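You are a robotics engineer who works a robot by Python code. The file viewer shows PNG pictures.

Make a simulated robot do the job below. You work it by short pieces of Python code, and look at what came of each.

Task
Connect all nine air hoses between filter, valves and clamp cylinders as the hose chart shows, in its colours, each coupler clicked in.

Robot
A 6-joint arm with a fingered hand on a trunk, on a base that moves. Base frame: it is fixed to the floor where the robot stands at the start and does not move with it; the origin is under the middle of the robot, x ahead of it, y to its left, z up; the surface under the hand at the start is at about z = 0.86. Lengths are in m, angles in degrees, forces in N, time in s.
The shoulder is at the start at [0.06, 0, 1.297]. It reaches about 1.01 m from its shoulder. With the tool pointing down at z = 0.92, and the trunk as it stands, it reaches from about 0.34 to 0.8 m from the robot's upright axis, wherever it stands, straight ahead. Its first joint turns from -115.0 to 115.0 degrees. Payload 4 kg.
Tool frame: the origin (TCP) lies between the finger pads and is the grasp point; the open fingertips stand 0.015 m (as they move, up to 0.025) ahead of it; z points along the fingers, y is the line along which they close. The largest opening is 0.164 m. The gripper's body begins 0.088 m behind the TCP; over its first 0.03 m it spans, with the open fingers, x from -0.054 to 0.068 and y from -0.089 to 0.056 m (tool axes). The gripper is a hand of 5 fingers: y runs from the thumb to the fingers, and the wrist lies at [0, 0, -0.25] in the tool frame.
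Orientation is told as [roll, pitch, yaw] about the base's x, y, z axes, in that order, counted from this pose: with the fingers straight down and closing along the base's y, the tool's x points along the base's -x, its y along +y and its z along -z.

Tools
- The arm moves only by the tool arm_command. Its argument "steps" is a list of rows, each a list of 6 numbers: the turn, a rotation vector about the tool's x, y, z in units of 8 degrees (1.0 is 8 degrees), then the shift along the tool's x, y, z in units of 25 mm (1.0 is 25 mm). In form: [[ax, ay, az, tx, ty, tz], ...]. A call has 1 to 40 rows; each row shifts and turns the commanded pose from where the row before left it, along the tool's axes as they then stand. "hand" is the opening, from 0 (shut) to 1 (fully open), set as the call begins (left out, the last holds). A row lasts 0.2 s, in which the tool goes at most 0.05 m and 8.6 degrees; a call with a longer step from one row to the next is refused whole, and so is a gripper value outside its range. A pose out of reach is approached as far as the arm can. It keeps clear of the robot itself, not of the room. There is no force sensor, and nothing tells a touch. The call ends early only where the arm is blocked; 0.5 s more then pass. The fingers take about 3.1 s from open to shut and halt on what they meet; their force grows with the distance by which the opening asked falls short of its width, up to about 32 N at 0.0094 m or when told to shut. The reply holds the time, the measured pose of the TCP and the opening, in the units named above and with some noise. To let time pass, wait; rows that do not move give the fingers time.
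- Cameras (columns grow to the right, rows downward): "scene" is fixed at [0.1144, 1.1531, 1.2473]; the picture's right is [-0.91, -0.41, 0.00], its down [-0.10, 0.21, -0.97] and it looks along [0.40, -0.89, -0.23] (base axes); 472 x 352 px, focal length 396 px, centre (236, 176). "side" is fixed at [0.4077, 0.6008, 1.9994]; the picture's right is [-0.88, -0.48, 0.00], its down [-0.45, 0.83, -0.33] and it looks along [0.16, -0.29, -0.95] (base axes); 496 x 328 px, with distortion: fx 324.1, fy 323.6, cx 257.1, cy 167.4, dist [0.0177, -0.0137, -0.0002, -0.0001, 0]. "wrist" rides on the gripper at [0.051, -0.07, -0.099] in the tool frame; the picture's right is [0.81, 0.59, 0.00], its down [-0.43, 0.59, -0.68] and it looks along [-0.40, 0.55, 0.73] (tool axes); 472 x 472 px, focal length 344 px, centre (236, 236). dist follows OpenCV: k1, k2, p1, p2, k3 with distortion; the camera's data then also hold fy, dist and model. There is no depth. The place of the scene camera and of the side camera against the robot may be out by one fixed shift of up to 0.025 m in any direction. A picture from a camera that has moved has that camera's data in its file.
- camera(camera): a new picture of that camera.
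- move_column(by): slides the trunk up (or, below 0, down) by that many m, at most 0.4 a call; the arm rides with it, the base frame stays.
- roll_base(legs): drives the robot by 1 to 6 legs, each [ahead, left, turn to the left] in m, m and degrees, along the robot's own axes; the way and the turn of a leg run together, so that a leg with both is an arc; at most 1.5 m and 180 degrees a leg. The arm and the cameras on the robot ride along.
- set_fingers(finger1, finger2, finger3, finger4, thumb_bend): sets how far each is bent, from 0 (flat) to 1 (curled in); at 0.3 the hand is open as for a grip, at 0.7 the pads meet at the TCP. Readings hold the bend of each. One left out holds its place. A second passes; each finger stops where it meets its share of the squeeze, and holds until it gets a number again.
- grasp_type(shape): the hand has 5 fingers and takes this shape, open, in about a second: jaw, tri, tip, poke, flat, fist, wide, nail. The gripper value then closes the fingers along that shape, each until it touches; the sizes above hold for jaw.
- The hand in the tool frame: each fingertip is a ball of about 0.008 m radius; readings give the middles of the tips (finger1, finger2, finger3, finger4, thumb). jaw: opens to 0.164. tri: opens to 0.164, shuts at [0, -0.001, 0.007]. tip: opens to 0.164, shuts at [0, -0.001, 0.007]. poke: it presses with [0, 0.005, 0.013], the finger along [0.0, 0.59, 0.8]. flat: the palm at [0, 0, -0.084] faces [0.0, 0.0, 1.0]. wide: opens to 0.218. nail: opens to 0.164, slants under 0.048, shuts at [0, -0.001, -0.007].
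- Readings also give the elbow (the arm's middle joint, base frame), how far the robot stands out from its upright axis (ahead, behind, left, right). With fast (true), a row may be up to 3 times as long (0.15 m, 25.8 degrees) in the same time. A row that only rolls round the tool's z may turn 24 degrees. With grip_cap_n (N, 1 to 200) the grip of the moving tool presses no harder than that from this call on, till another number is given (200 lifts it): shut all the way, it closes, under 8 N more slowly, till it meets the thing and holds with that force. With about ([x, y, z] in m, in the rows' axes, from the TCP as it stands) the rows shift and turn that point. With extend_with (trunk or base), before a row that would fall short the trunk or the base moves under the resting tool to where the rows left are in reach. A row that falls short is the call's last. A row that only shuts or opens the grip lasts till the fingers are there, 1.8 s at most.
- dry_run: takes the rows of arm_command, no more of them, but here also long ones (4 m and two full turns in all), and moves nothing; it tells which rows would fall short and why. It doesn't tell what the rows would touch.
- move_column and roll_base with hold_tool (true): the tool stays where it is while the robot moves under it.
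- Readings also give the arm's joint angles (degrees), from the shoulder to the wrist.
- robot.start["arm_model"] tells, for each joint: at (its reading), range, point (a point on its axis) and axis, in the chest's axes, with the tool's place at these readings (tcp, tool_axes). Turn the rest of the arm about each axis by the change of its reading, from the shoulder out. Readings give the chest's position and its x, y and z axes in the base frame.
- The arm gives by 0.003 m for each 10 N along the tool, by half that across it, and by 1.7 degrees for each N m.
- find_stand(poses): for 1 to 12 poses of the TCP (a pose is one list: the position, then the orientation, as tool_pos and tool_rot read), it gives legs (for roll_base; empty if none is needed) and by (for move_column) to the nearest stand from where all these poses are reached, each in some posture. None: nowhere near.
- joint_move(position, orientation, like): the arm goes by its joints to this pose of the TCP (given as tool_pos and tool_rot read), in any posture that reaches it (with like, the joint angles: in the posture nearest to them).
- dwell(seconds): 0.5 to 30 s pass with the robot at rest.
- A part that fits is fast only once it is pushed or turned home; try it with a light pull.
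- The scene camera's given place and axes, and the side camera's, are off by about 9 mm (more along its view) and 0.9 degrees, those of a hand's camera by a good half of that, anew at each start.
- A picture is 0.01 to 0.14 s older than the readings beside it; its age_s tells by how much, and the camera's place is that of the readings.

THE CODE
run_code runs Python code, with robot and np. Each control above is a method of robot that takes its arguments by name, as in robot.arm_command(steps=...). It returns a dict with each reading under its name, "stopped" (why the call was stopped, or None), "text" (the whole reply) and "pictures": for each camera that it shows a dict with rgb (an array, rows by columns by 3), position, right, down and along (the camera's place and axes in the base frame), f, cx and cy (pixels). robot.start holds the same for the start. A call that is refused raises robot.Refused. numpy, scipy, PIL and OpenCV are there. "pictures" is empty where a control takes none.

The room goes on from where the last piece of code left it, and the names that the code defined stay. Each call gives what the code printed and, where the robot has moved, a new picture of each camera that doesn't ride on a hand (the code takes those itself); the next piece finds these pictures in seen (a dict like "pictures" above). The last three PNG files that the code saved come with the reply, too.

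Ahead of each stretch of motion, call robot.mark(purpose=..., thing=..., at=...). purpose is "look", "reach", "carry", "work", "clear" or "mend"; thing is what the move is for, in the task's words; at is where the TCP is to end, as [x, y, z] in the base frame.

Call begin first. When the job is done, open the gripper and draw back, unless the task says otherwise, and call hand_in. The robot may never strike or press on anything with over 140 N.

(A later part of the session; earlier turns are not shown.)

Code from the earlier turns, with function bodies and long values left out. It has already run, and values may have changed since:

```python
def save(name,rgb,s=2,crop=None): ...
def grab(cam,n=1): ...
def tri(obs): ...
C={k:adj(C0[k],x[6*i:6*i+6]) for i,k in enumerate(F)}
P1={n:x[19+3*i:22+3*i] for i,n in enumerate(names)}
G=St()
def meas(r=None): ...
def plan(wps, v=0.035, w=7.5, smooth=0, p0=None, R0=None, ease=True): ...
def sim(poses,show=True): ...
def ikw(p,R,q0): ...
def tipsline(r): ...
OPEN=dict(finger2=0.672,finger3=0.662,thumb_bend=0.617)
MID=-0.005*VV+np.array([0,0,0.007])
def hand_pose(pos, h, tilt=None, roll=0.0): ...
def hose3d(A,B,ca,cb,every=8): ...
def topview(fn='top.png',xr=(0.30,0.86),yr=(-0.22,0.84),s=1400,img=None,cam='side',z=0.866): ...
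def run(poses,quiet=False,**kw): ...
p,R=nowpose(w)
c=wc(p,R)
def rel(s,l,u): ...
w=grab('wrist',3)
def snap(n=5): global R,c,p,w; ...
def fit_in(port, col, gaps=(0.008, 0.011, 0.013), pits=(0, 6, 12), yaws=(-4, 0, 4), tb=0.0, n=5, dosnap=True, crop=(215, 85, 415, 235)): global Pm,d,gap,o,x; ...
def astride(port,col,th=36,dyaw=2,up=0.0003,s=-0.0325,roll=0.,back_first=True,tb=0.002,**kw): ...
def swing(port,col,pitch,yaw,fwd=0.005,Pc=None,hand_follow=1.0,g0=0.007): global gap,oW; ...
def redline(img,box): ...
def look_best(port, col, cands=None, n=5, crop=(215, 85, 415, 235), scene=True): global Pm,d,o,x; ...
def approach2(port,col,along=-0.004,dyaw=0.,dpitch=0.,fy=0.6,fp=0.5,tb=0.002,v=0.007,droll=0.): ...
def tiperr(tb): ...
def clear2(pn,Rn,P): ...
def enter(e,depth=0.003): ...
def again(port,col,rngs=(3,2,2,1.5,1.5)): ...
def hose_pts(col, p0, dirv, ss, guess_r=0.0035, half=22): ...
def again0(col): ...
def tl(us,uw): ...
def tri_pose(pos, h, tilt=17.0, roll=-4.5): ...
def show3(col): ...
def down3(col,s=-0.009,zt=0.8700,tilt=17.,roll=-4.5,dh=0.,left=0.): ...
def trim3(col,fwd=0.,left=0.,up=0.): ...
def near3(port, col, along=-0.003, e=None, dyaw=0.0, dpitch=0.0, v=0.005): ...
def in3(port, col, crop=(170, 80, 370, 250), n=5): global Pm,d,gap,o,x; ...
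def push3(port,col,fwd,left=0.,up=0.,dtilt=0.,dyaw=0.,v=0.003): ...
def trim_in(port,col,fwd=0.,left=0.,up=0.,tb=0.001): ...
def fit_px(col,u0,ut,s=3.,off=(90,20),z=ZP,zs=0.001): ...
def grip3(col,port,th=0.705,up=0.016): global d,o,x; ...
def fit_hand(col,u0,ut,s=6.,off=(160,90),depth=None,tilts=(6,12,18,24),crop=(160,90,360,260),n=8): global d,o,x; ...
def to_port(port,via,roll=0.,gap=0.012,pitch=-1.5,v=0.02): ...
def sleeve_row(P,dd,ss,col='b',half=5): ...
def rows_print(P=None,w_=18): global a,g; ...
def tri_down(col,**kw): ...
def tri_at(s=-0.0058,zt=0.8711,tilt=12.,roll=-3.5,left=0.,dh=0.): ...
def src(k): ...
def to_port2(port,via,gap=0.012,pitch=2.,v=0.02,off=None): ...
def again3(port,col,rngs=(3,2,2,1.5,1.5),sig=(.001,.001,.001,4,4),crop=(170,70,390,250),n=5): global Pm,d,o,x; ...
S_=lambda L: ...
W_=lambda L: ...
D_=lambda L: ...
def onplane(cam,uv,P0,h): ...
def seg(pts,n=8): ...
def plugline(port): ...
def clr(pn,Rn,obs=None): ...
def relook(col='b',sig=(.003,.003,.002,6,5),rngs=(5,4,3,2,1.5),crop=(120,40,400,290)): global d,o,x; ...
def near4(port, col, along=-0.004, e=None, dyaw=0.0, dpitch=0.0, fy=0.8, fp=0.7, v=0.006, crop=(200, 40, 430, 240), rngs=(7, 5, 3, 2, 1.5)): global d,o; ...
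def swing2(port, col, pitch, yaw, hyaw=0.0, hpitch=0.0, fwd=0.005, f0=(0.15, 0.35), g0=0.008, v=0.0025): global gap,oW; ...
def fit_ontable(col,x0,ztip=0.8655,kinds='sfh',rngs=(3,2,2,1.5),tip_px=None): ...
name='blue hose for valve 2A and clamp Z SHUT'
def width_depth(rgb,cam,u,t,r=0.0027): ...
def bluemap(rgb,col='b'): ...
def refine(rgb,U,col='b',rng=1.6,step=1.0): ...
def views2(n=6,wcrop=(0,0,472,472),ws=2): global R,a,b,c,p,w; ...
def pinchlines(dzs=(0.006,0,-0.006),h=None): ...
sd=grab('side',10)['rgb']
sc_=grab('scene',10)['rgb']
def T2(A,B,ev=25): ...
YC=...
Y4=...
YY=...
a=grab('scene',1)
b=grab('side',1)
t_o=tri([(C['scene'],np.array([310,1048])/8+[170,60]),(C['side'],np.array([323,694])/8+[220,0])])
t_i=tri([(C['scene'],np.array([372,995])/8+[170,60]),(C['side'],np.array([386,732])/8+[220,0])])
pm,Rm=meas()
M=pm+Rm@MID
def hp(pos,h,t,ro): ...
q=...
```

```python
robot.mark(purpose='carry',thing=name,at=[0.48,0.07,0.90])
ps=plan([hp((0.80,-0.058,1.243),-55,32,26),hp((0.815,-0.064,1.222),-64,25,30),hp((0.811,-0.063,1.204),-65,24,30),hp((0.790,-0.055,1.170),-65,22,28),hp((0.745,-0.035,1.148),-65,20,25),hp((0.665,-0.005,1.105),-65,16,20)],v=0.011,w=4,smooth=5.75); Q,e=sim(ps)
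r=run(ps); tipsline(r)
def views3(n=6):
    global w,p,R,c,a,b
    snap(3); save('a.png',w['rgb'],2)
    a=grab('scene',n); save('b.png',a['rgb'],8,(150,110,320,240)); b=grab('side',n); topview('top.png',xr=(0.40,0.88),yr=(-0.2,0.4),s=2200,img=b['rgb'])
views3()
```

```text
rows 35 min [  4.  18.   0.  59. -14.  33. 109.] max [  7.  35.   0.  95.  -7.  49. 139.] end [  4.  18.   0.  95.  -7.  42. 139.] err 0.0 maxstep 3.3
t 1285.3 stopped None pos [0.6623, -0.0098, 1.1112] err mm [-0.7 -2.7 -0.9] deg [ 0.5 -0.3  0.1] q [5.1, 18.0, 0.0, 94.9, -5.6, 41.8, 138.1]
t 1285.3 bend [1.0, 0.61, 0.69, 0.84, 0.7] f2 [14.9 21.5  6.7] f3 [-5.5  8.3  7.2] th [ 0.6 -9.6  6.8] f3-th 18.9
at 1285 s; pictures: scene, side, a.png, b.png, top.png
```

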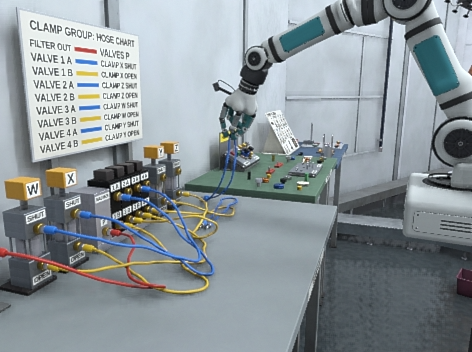

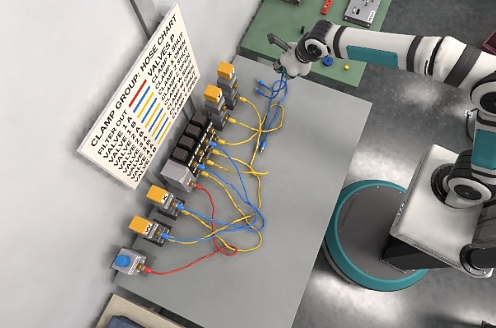

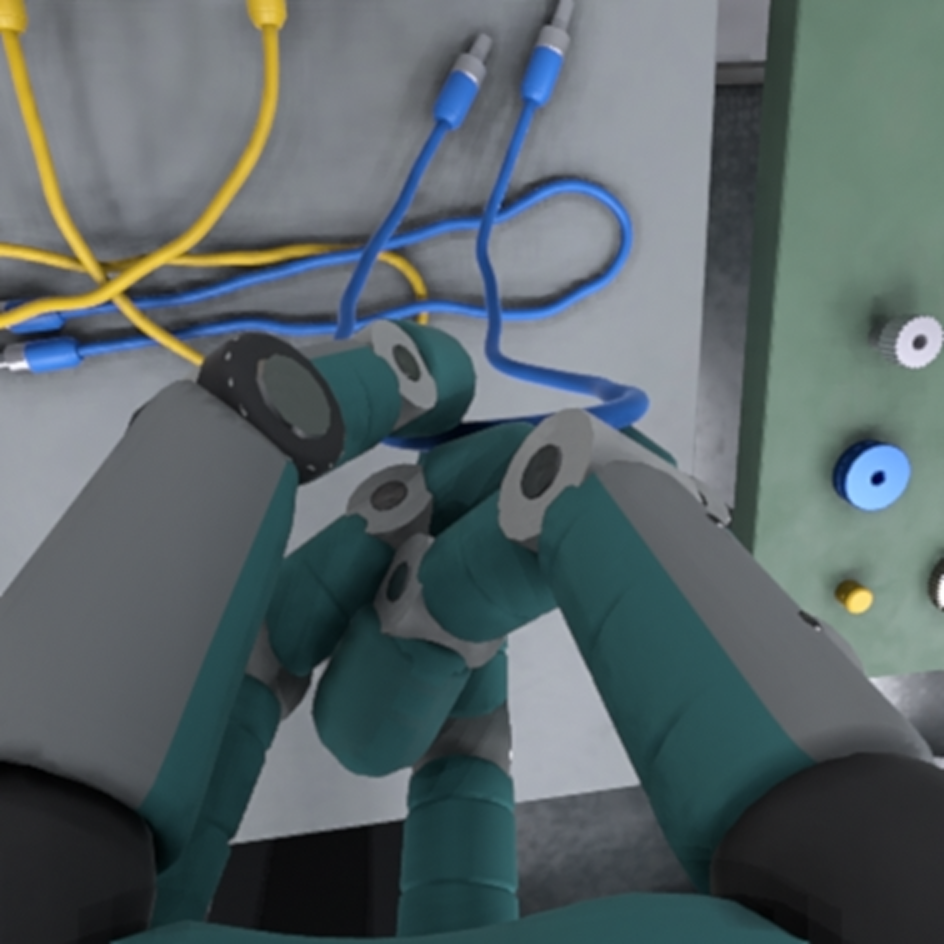

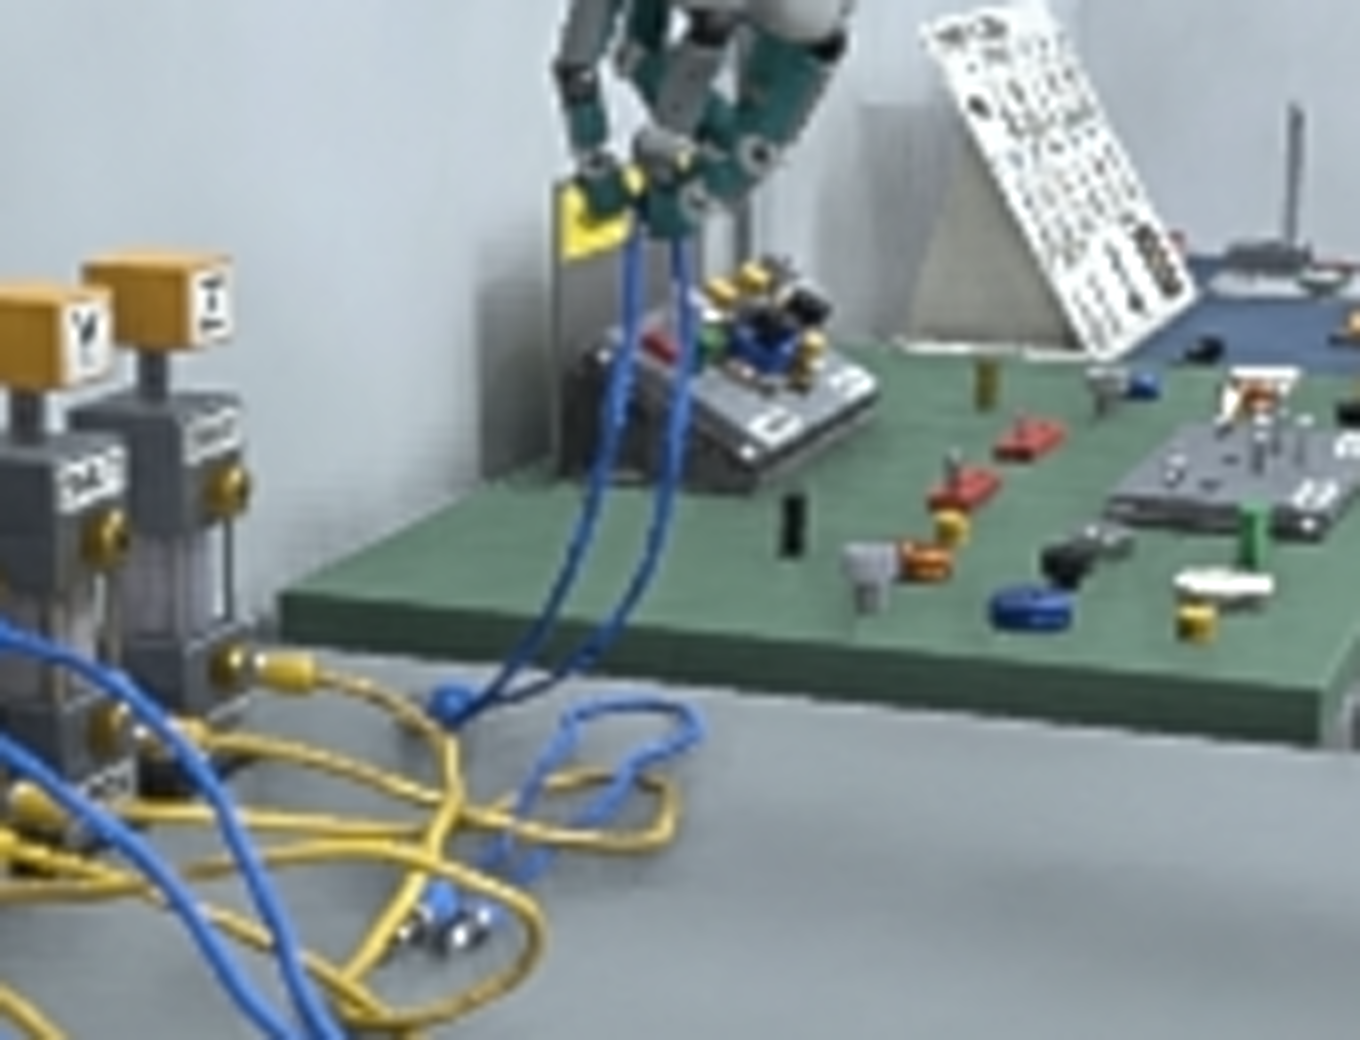

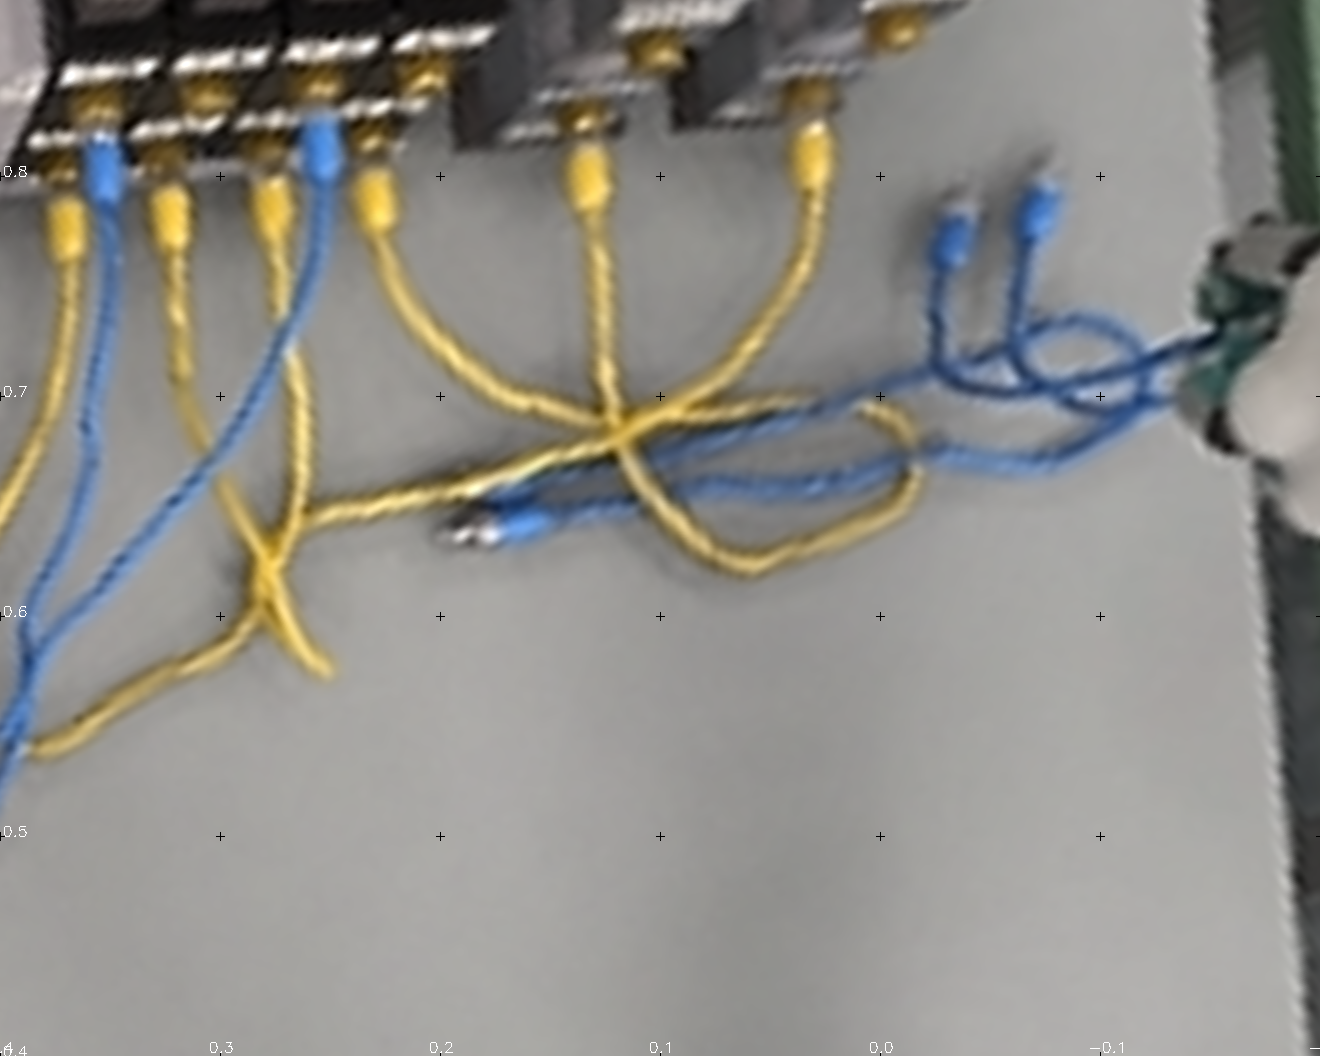

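```python
ps=plan([hp((0.585,0.03,1.04),-68,13,12),hp((0.52,0.058,0.96),-70,10,2),hp((0.495,0.068,0.905),-72,10,-8)],v=0.018,w=4,smooth=1.5); Q,e=sim(ps)
r=run(ps); tipsline(r); views3()
```

```text
rows 17 min [ -7.  15.   0.  95. -15.  42. 140.] max [  4.  27.   0. 114.  -7.  49. 161.] end [ -7.  27.   0. 111. -15.  49. 161.] err 0.0 maxstep 2.5
t 1289.1 stopped None pos [0.4971, 0.0668, 0.9109] err mm [ 0.7  0.3 -1.5] deg [ 0.2 -0.2  0.1] q [-6.2, 26.9, 0.0, 111.6, -15.2, 48.0, 160.4]
t 1289.1 bend [1.0, 0.61, 0.69, 0.84, 0.7] f2 [14.9 21.5  6.7] f3 [-5.5  8.3  7.2] th [  0.3 -10.8   7.6] f3-th 20.0
at 1289 s; pictures: scene, side, a.png, b.png, top.png
```

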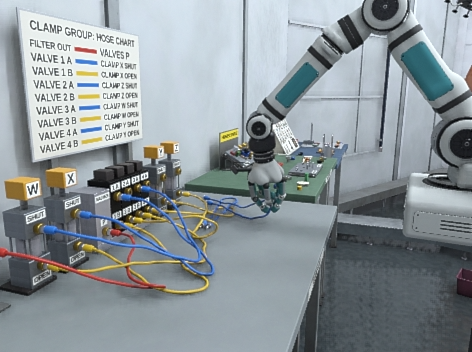

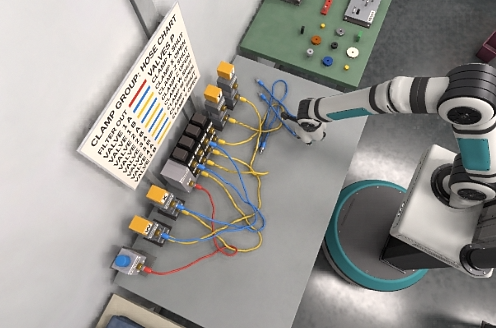

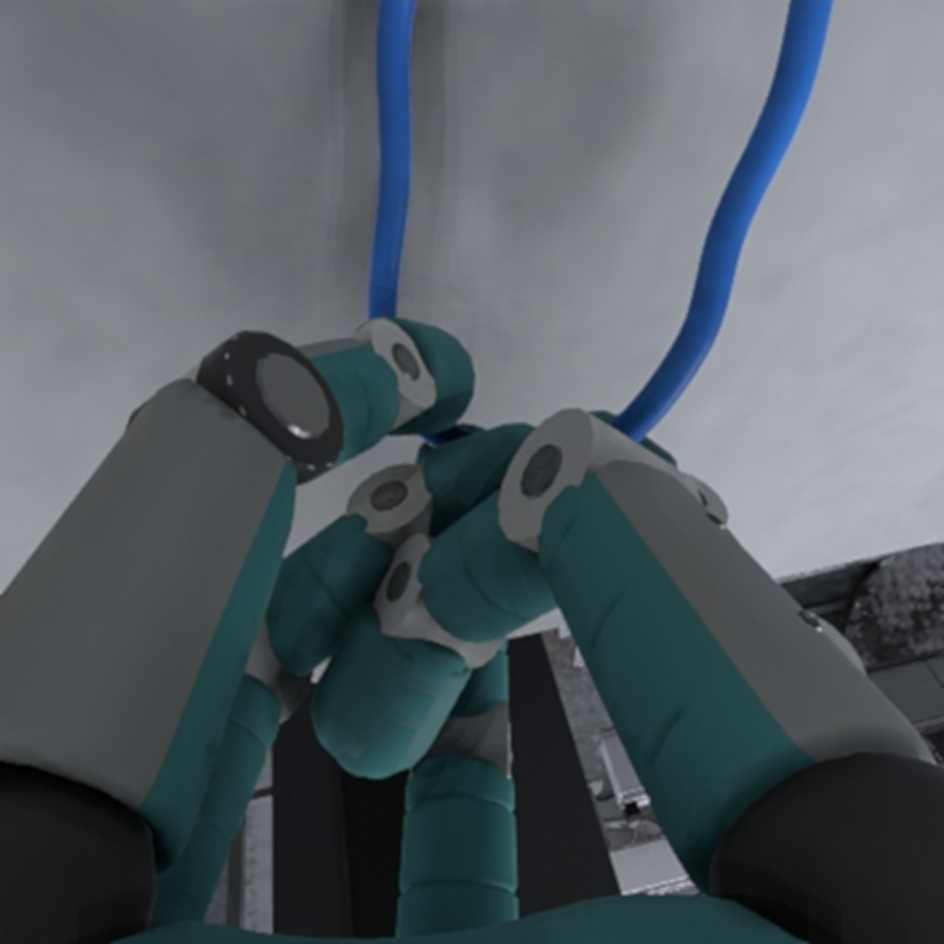

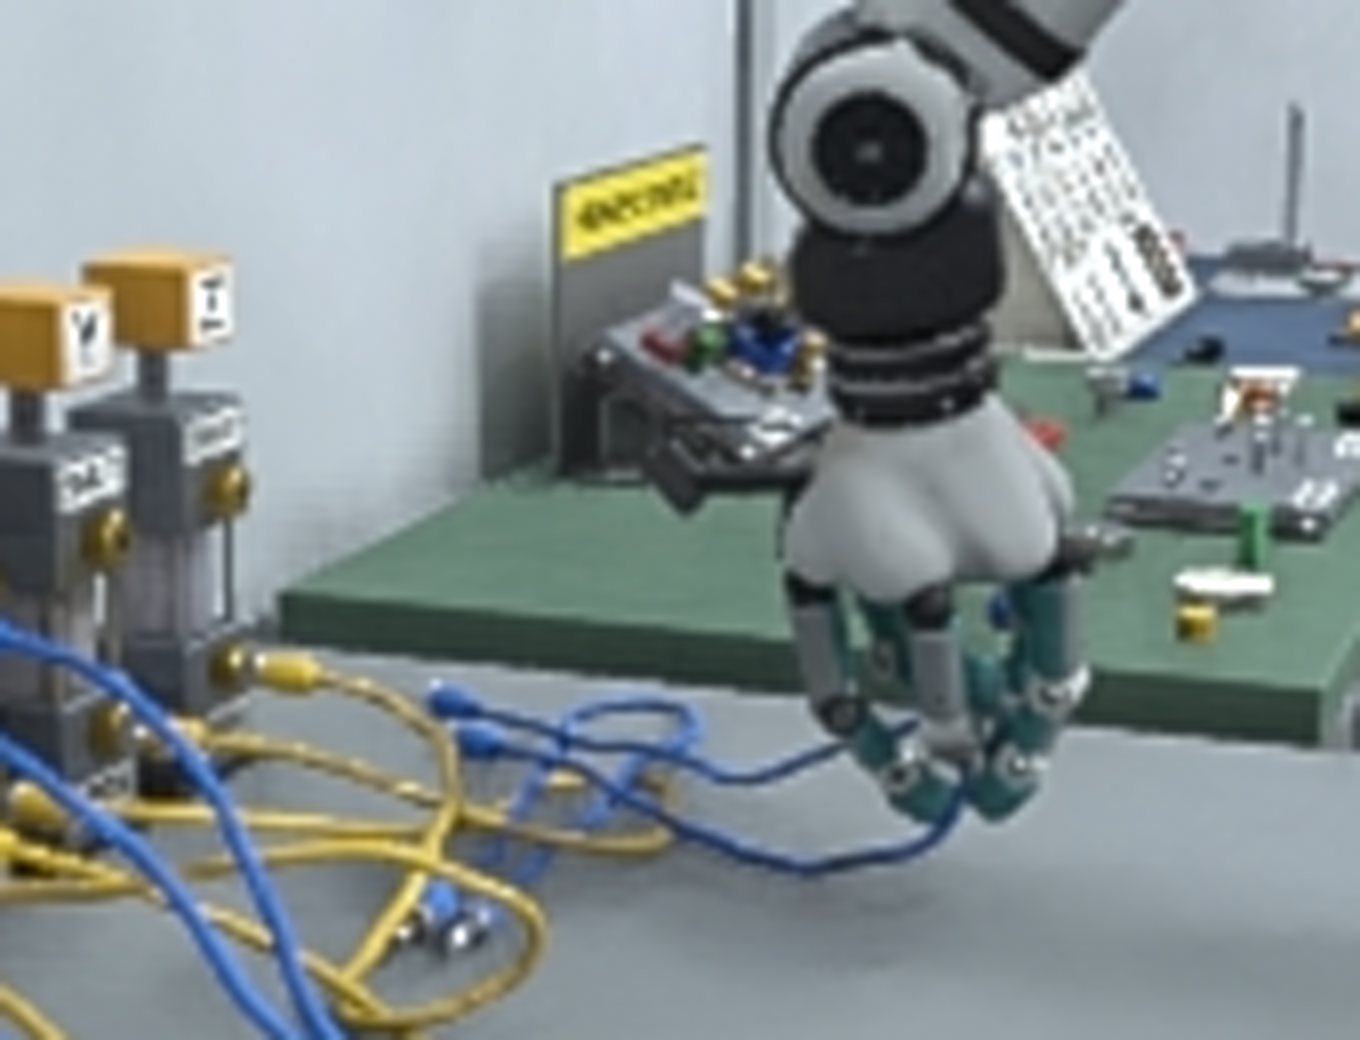

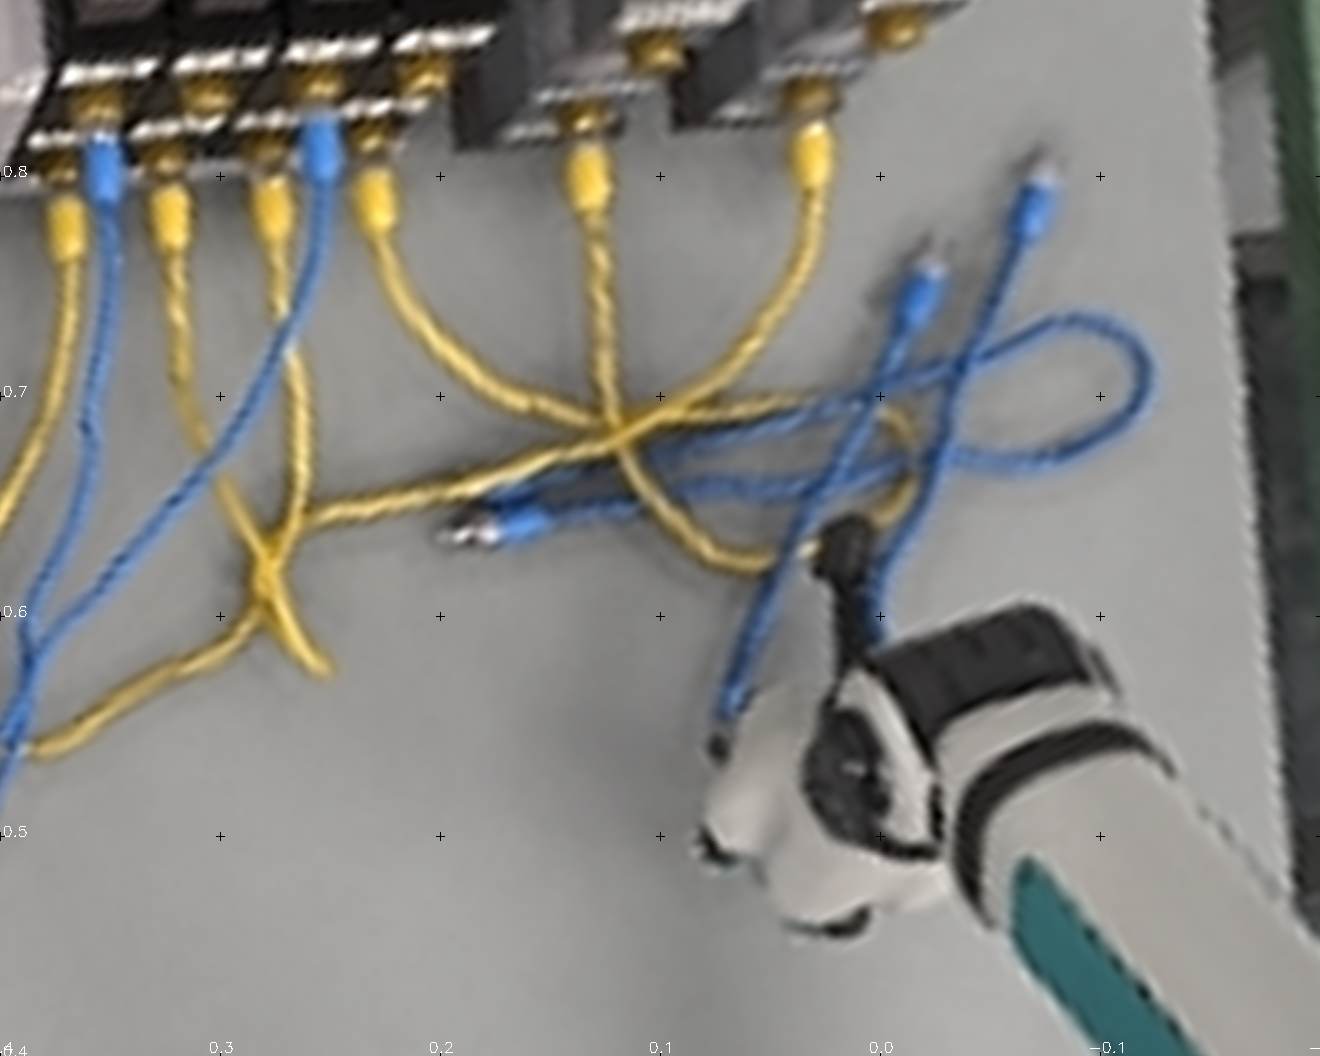

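```python
ps=plan([hp((0.487,0.071,0.89),-72,10,-9),hp((0.483,0.072,0.875),-72,10,-9)],v=0.008,w=4,smooth=0.5); Q,e=sim(ps)
r=run(ps)
robot.mark(purpose='clear',thing=name,at=[float(v) for v in G.p+[0,0,0.05]])
r=robot.set_fingers(finger3=OPEN['finger3'],thumb_bend=OPEN['thumb_bend']); G.last=r; tipsline(r); views3()
```

```text
rows 5 min [ -7.  28.   0. 111. -16.  46. 161.] max [ -7.  30.   0. 113. -15.  48. 163.] end [ -7.  30.   0. 113. -16.  46. 163.] err 0.0 maxstep 0.9
t 1290.5 stopped None pos [0.486, 0.0697, 0.8834] err mm [ 1.5 -0.9  1. ] deg [ 0.2 -0.3 -0.1] q [-6.8, 29.6, 0.0, 113.0, -16.1, 45.1, 162.3]
t 1291.6 bend [1.0, 0.61, 0.66, 0.84, 0.66] f2 [14.9 21.5  6.7] f3 [-9.7 13.2  6.4] th [  0.2 -13.7   5.1] f3-th 28.7
at 1292 s; pictures: scene, side, a.png, b.png, top.png
```

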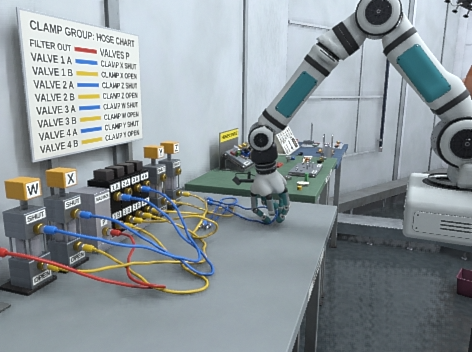

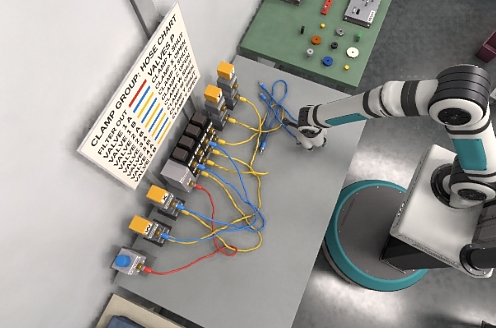

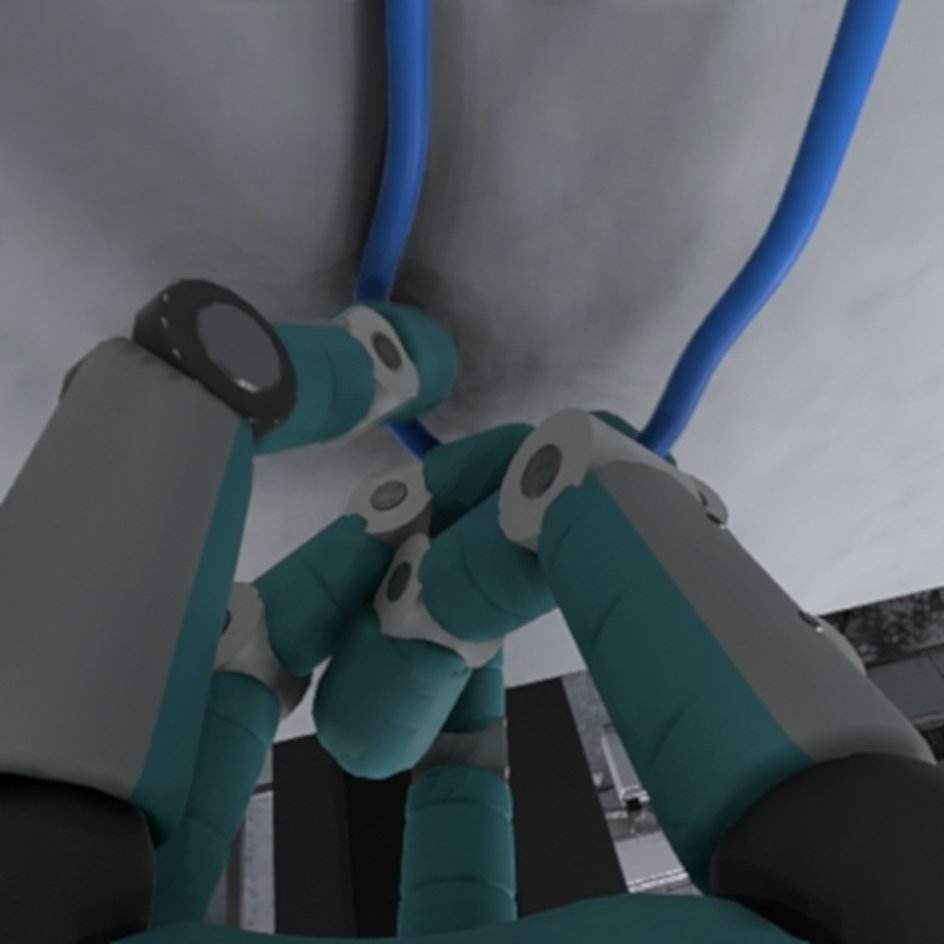

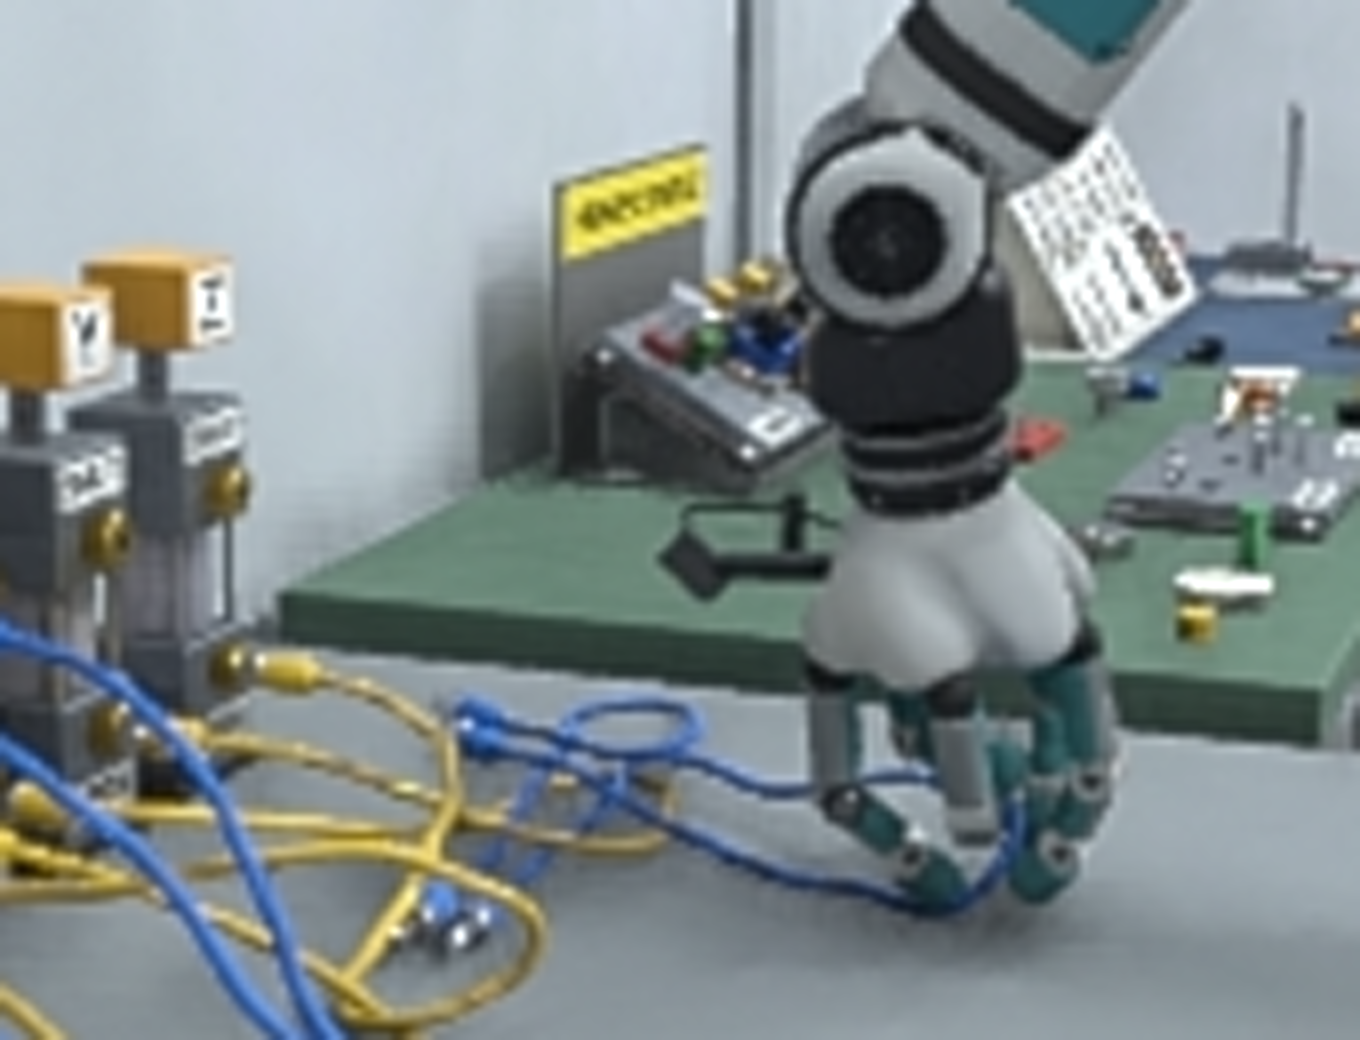

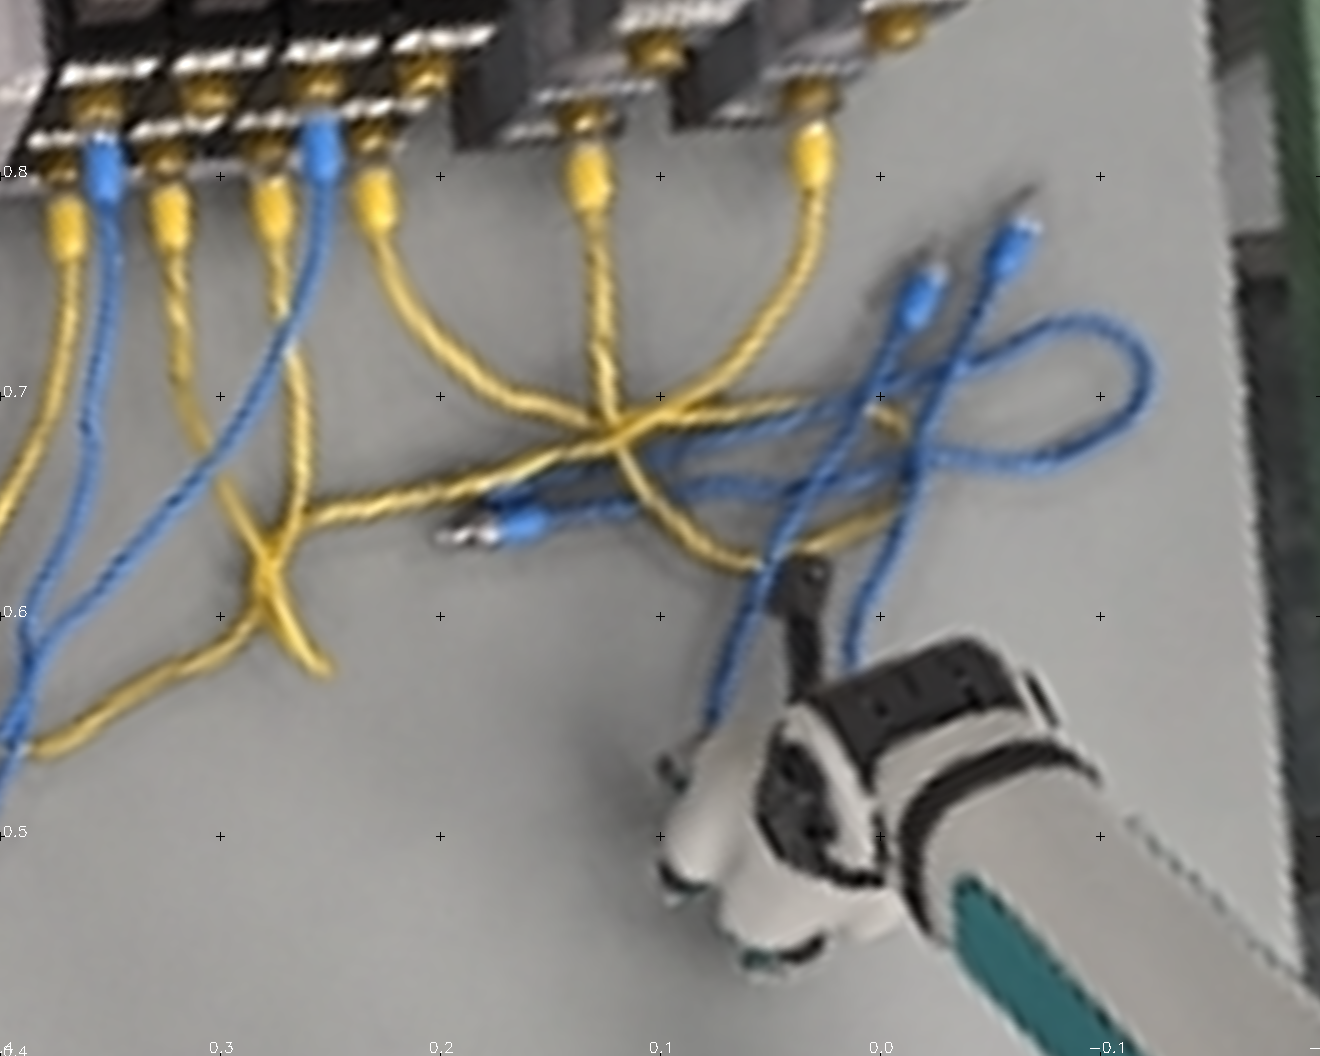

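```python
ps=plan([(G.p+[0.0,0.012,0.025],G.R,0.010),(G.p+[0.015,0.018,0.06],G.R,0.015)],smooth=1); r=run(ps); tipsline(r); views3()
```

```text
t 1293.7 stopped None pos [0.4997, 0.0881, 0.9419] err mm [ 0.2 -0.5 -0.5] deg [ 0.3 -0.2 -0. ] q [-8.7, 25.0, 0.0, 109.1, -13.7, 53.6, 160.9]
t 1293.7 bend [1.0, 0.61, 0.66, 0.84, 0.66] f2 [14.9 21.5  6.7] f3 [-9.7 13.2  6.4] th [  0.5 -15.9   5.5] f3-th 30.8
at 1294 s; pictures: scene, side, a.png, b.png, top.png
```

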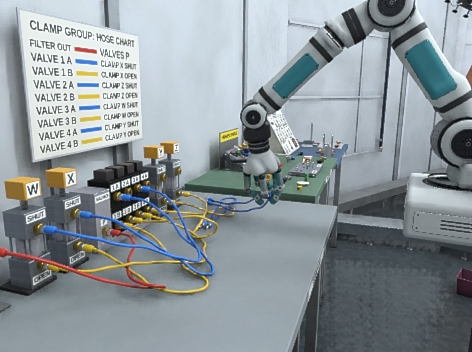

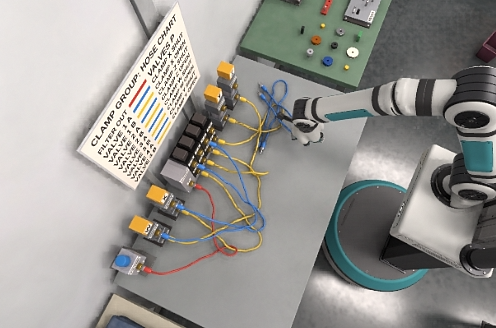

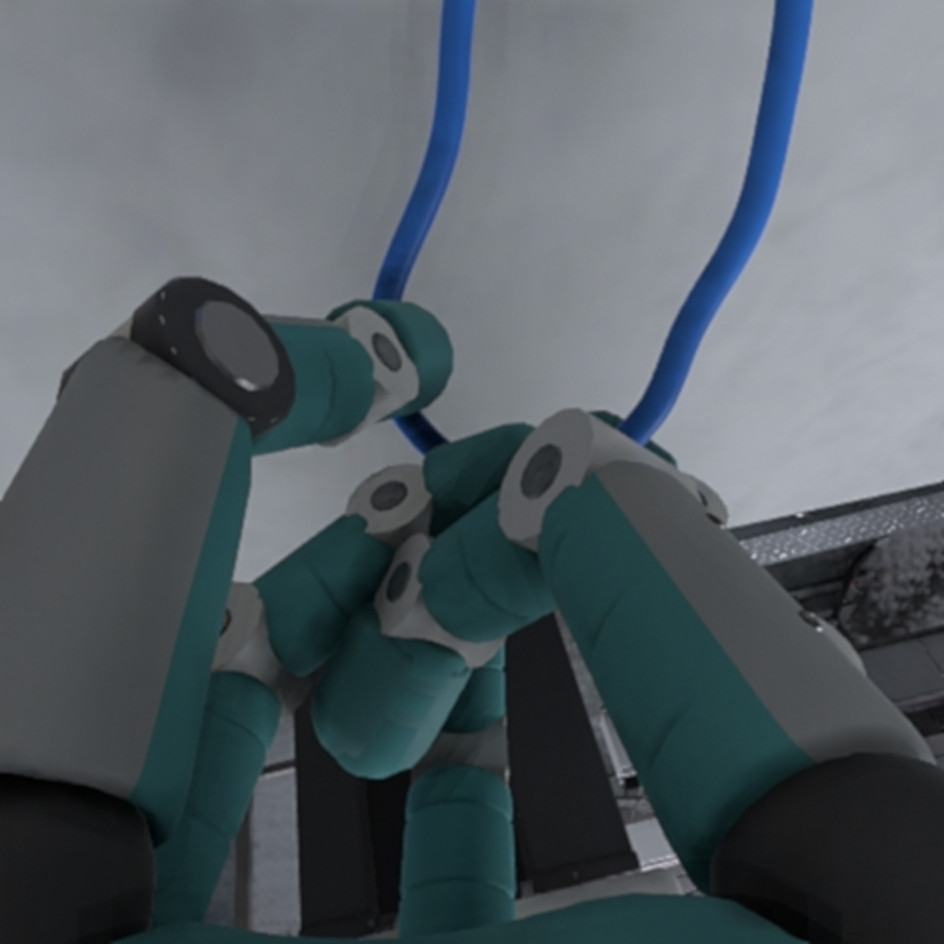

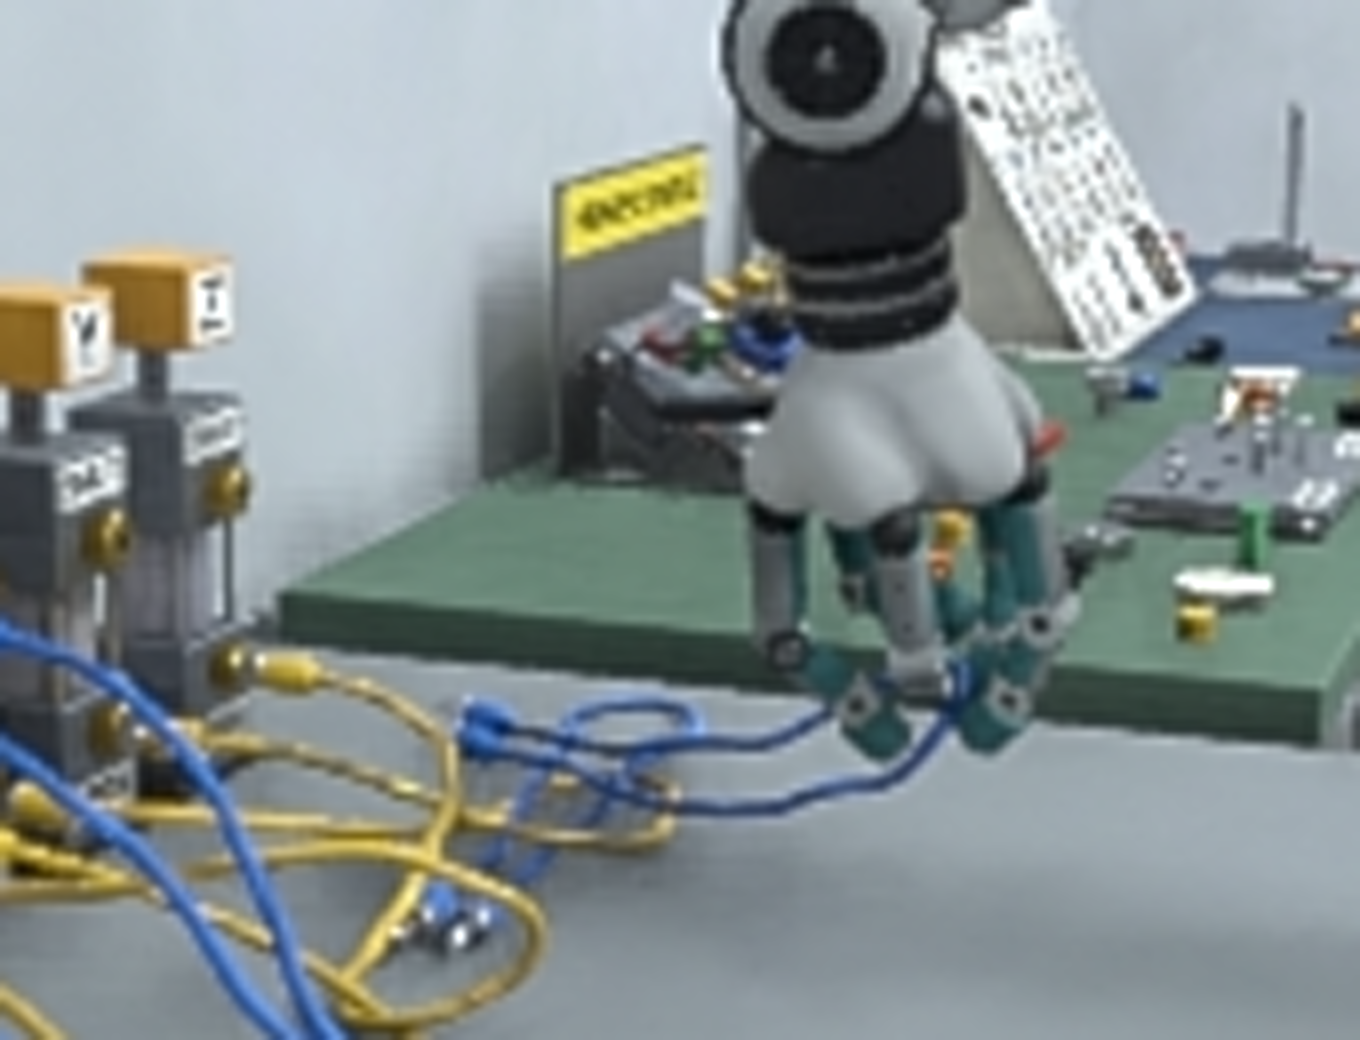

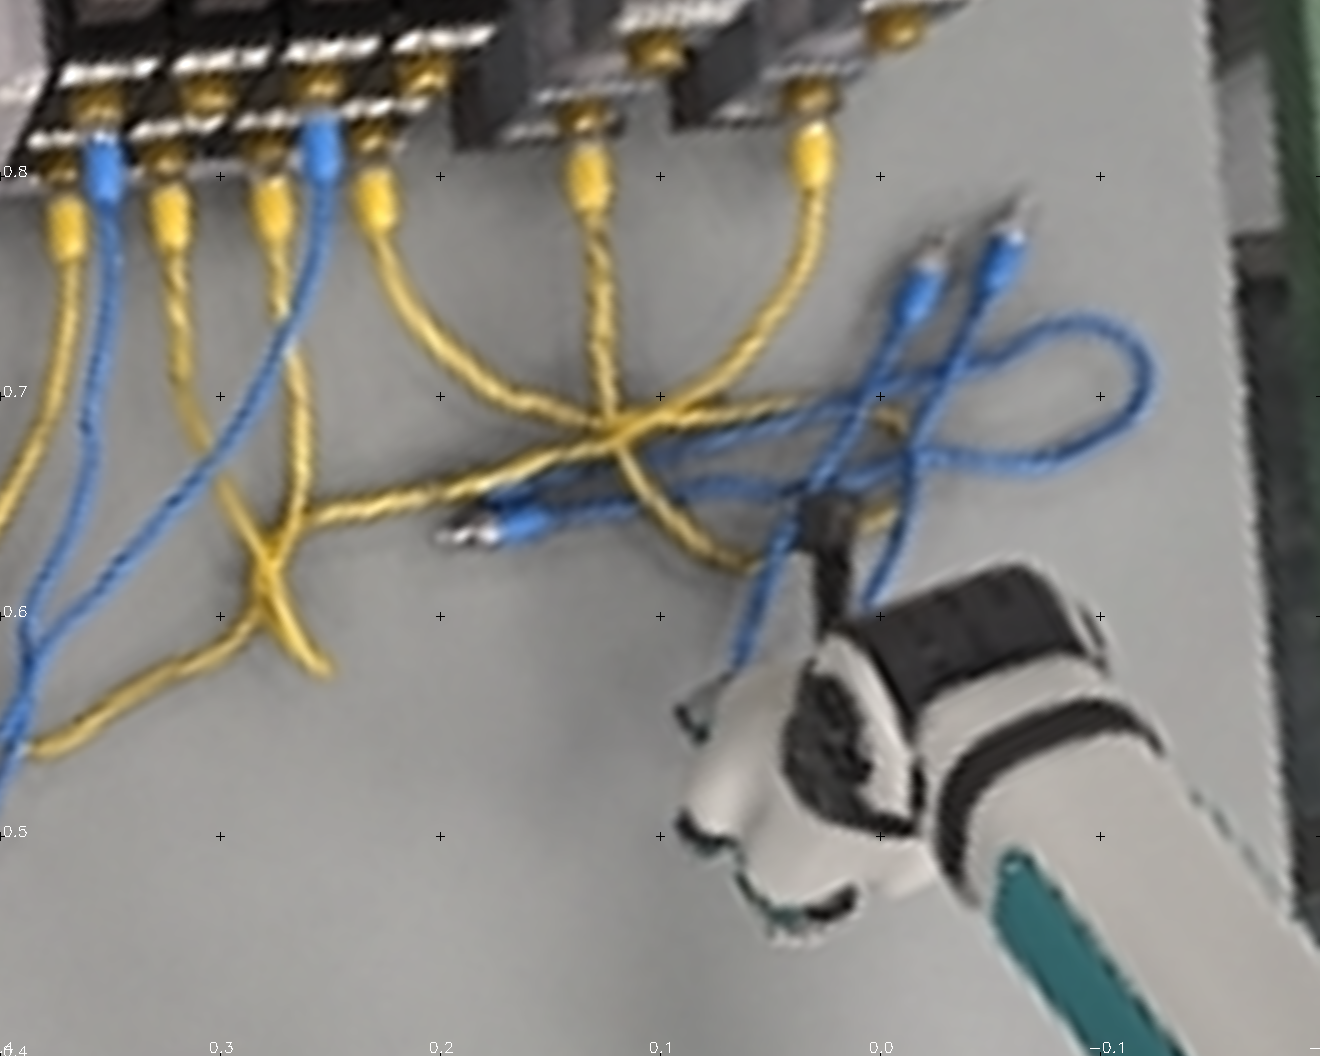

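```python
robot.mark(purpose='mend',thing=name,at=[float(v) for v in G.p+[-0.012,-0.005,-0.045]])
r=run(plan([(G.p+[-0.012,-0.005,-0.045],G.R,0.018)],smooth=0.5))
r=robot.set_fingers(finger2=0.36); G.last=r; tipsline(r); views3()
```

```text
t 1294.9 stopped None pos [0.489, 0.0822, 0.897] err mm [ 1.5 -1.4 -0.4] deg [ 0.2 -0.1 -0.1] q [-8.3, 28.4, 0.0, 112.0, -15.1, 47.5, 162.6]
t 1296.0 bend [1.0, 0.38, 0.66, 0.84, 0.66] f2 [43.8 60.   8. ] f3 [-9.7 13.2  6.4] th [  0.5 -15.9   5.5] f3-th 30.8
at 1296 s; pictures: scene, side, a.png, b.png, top.png
```

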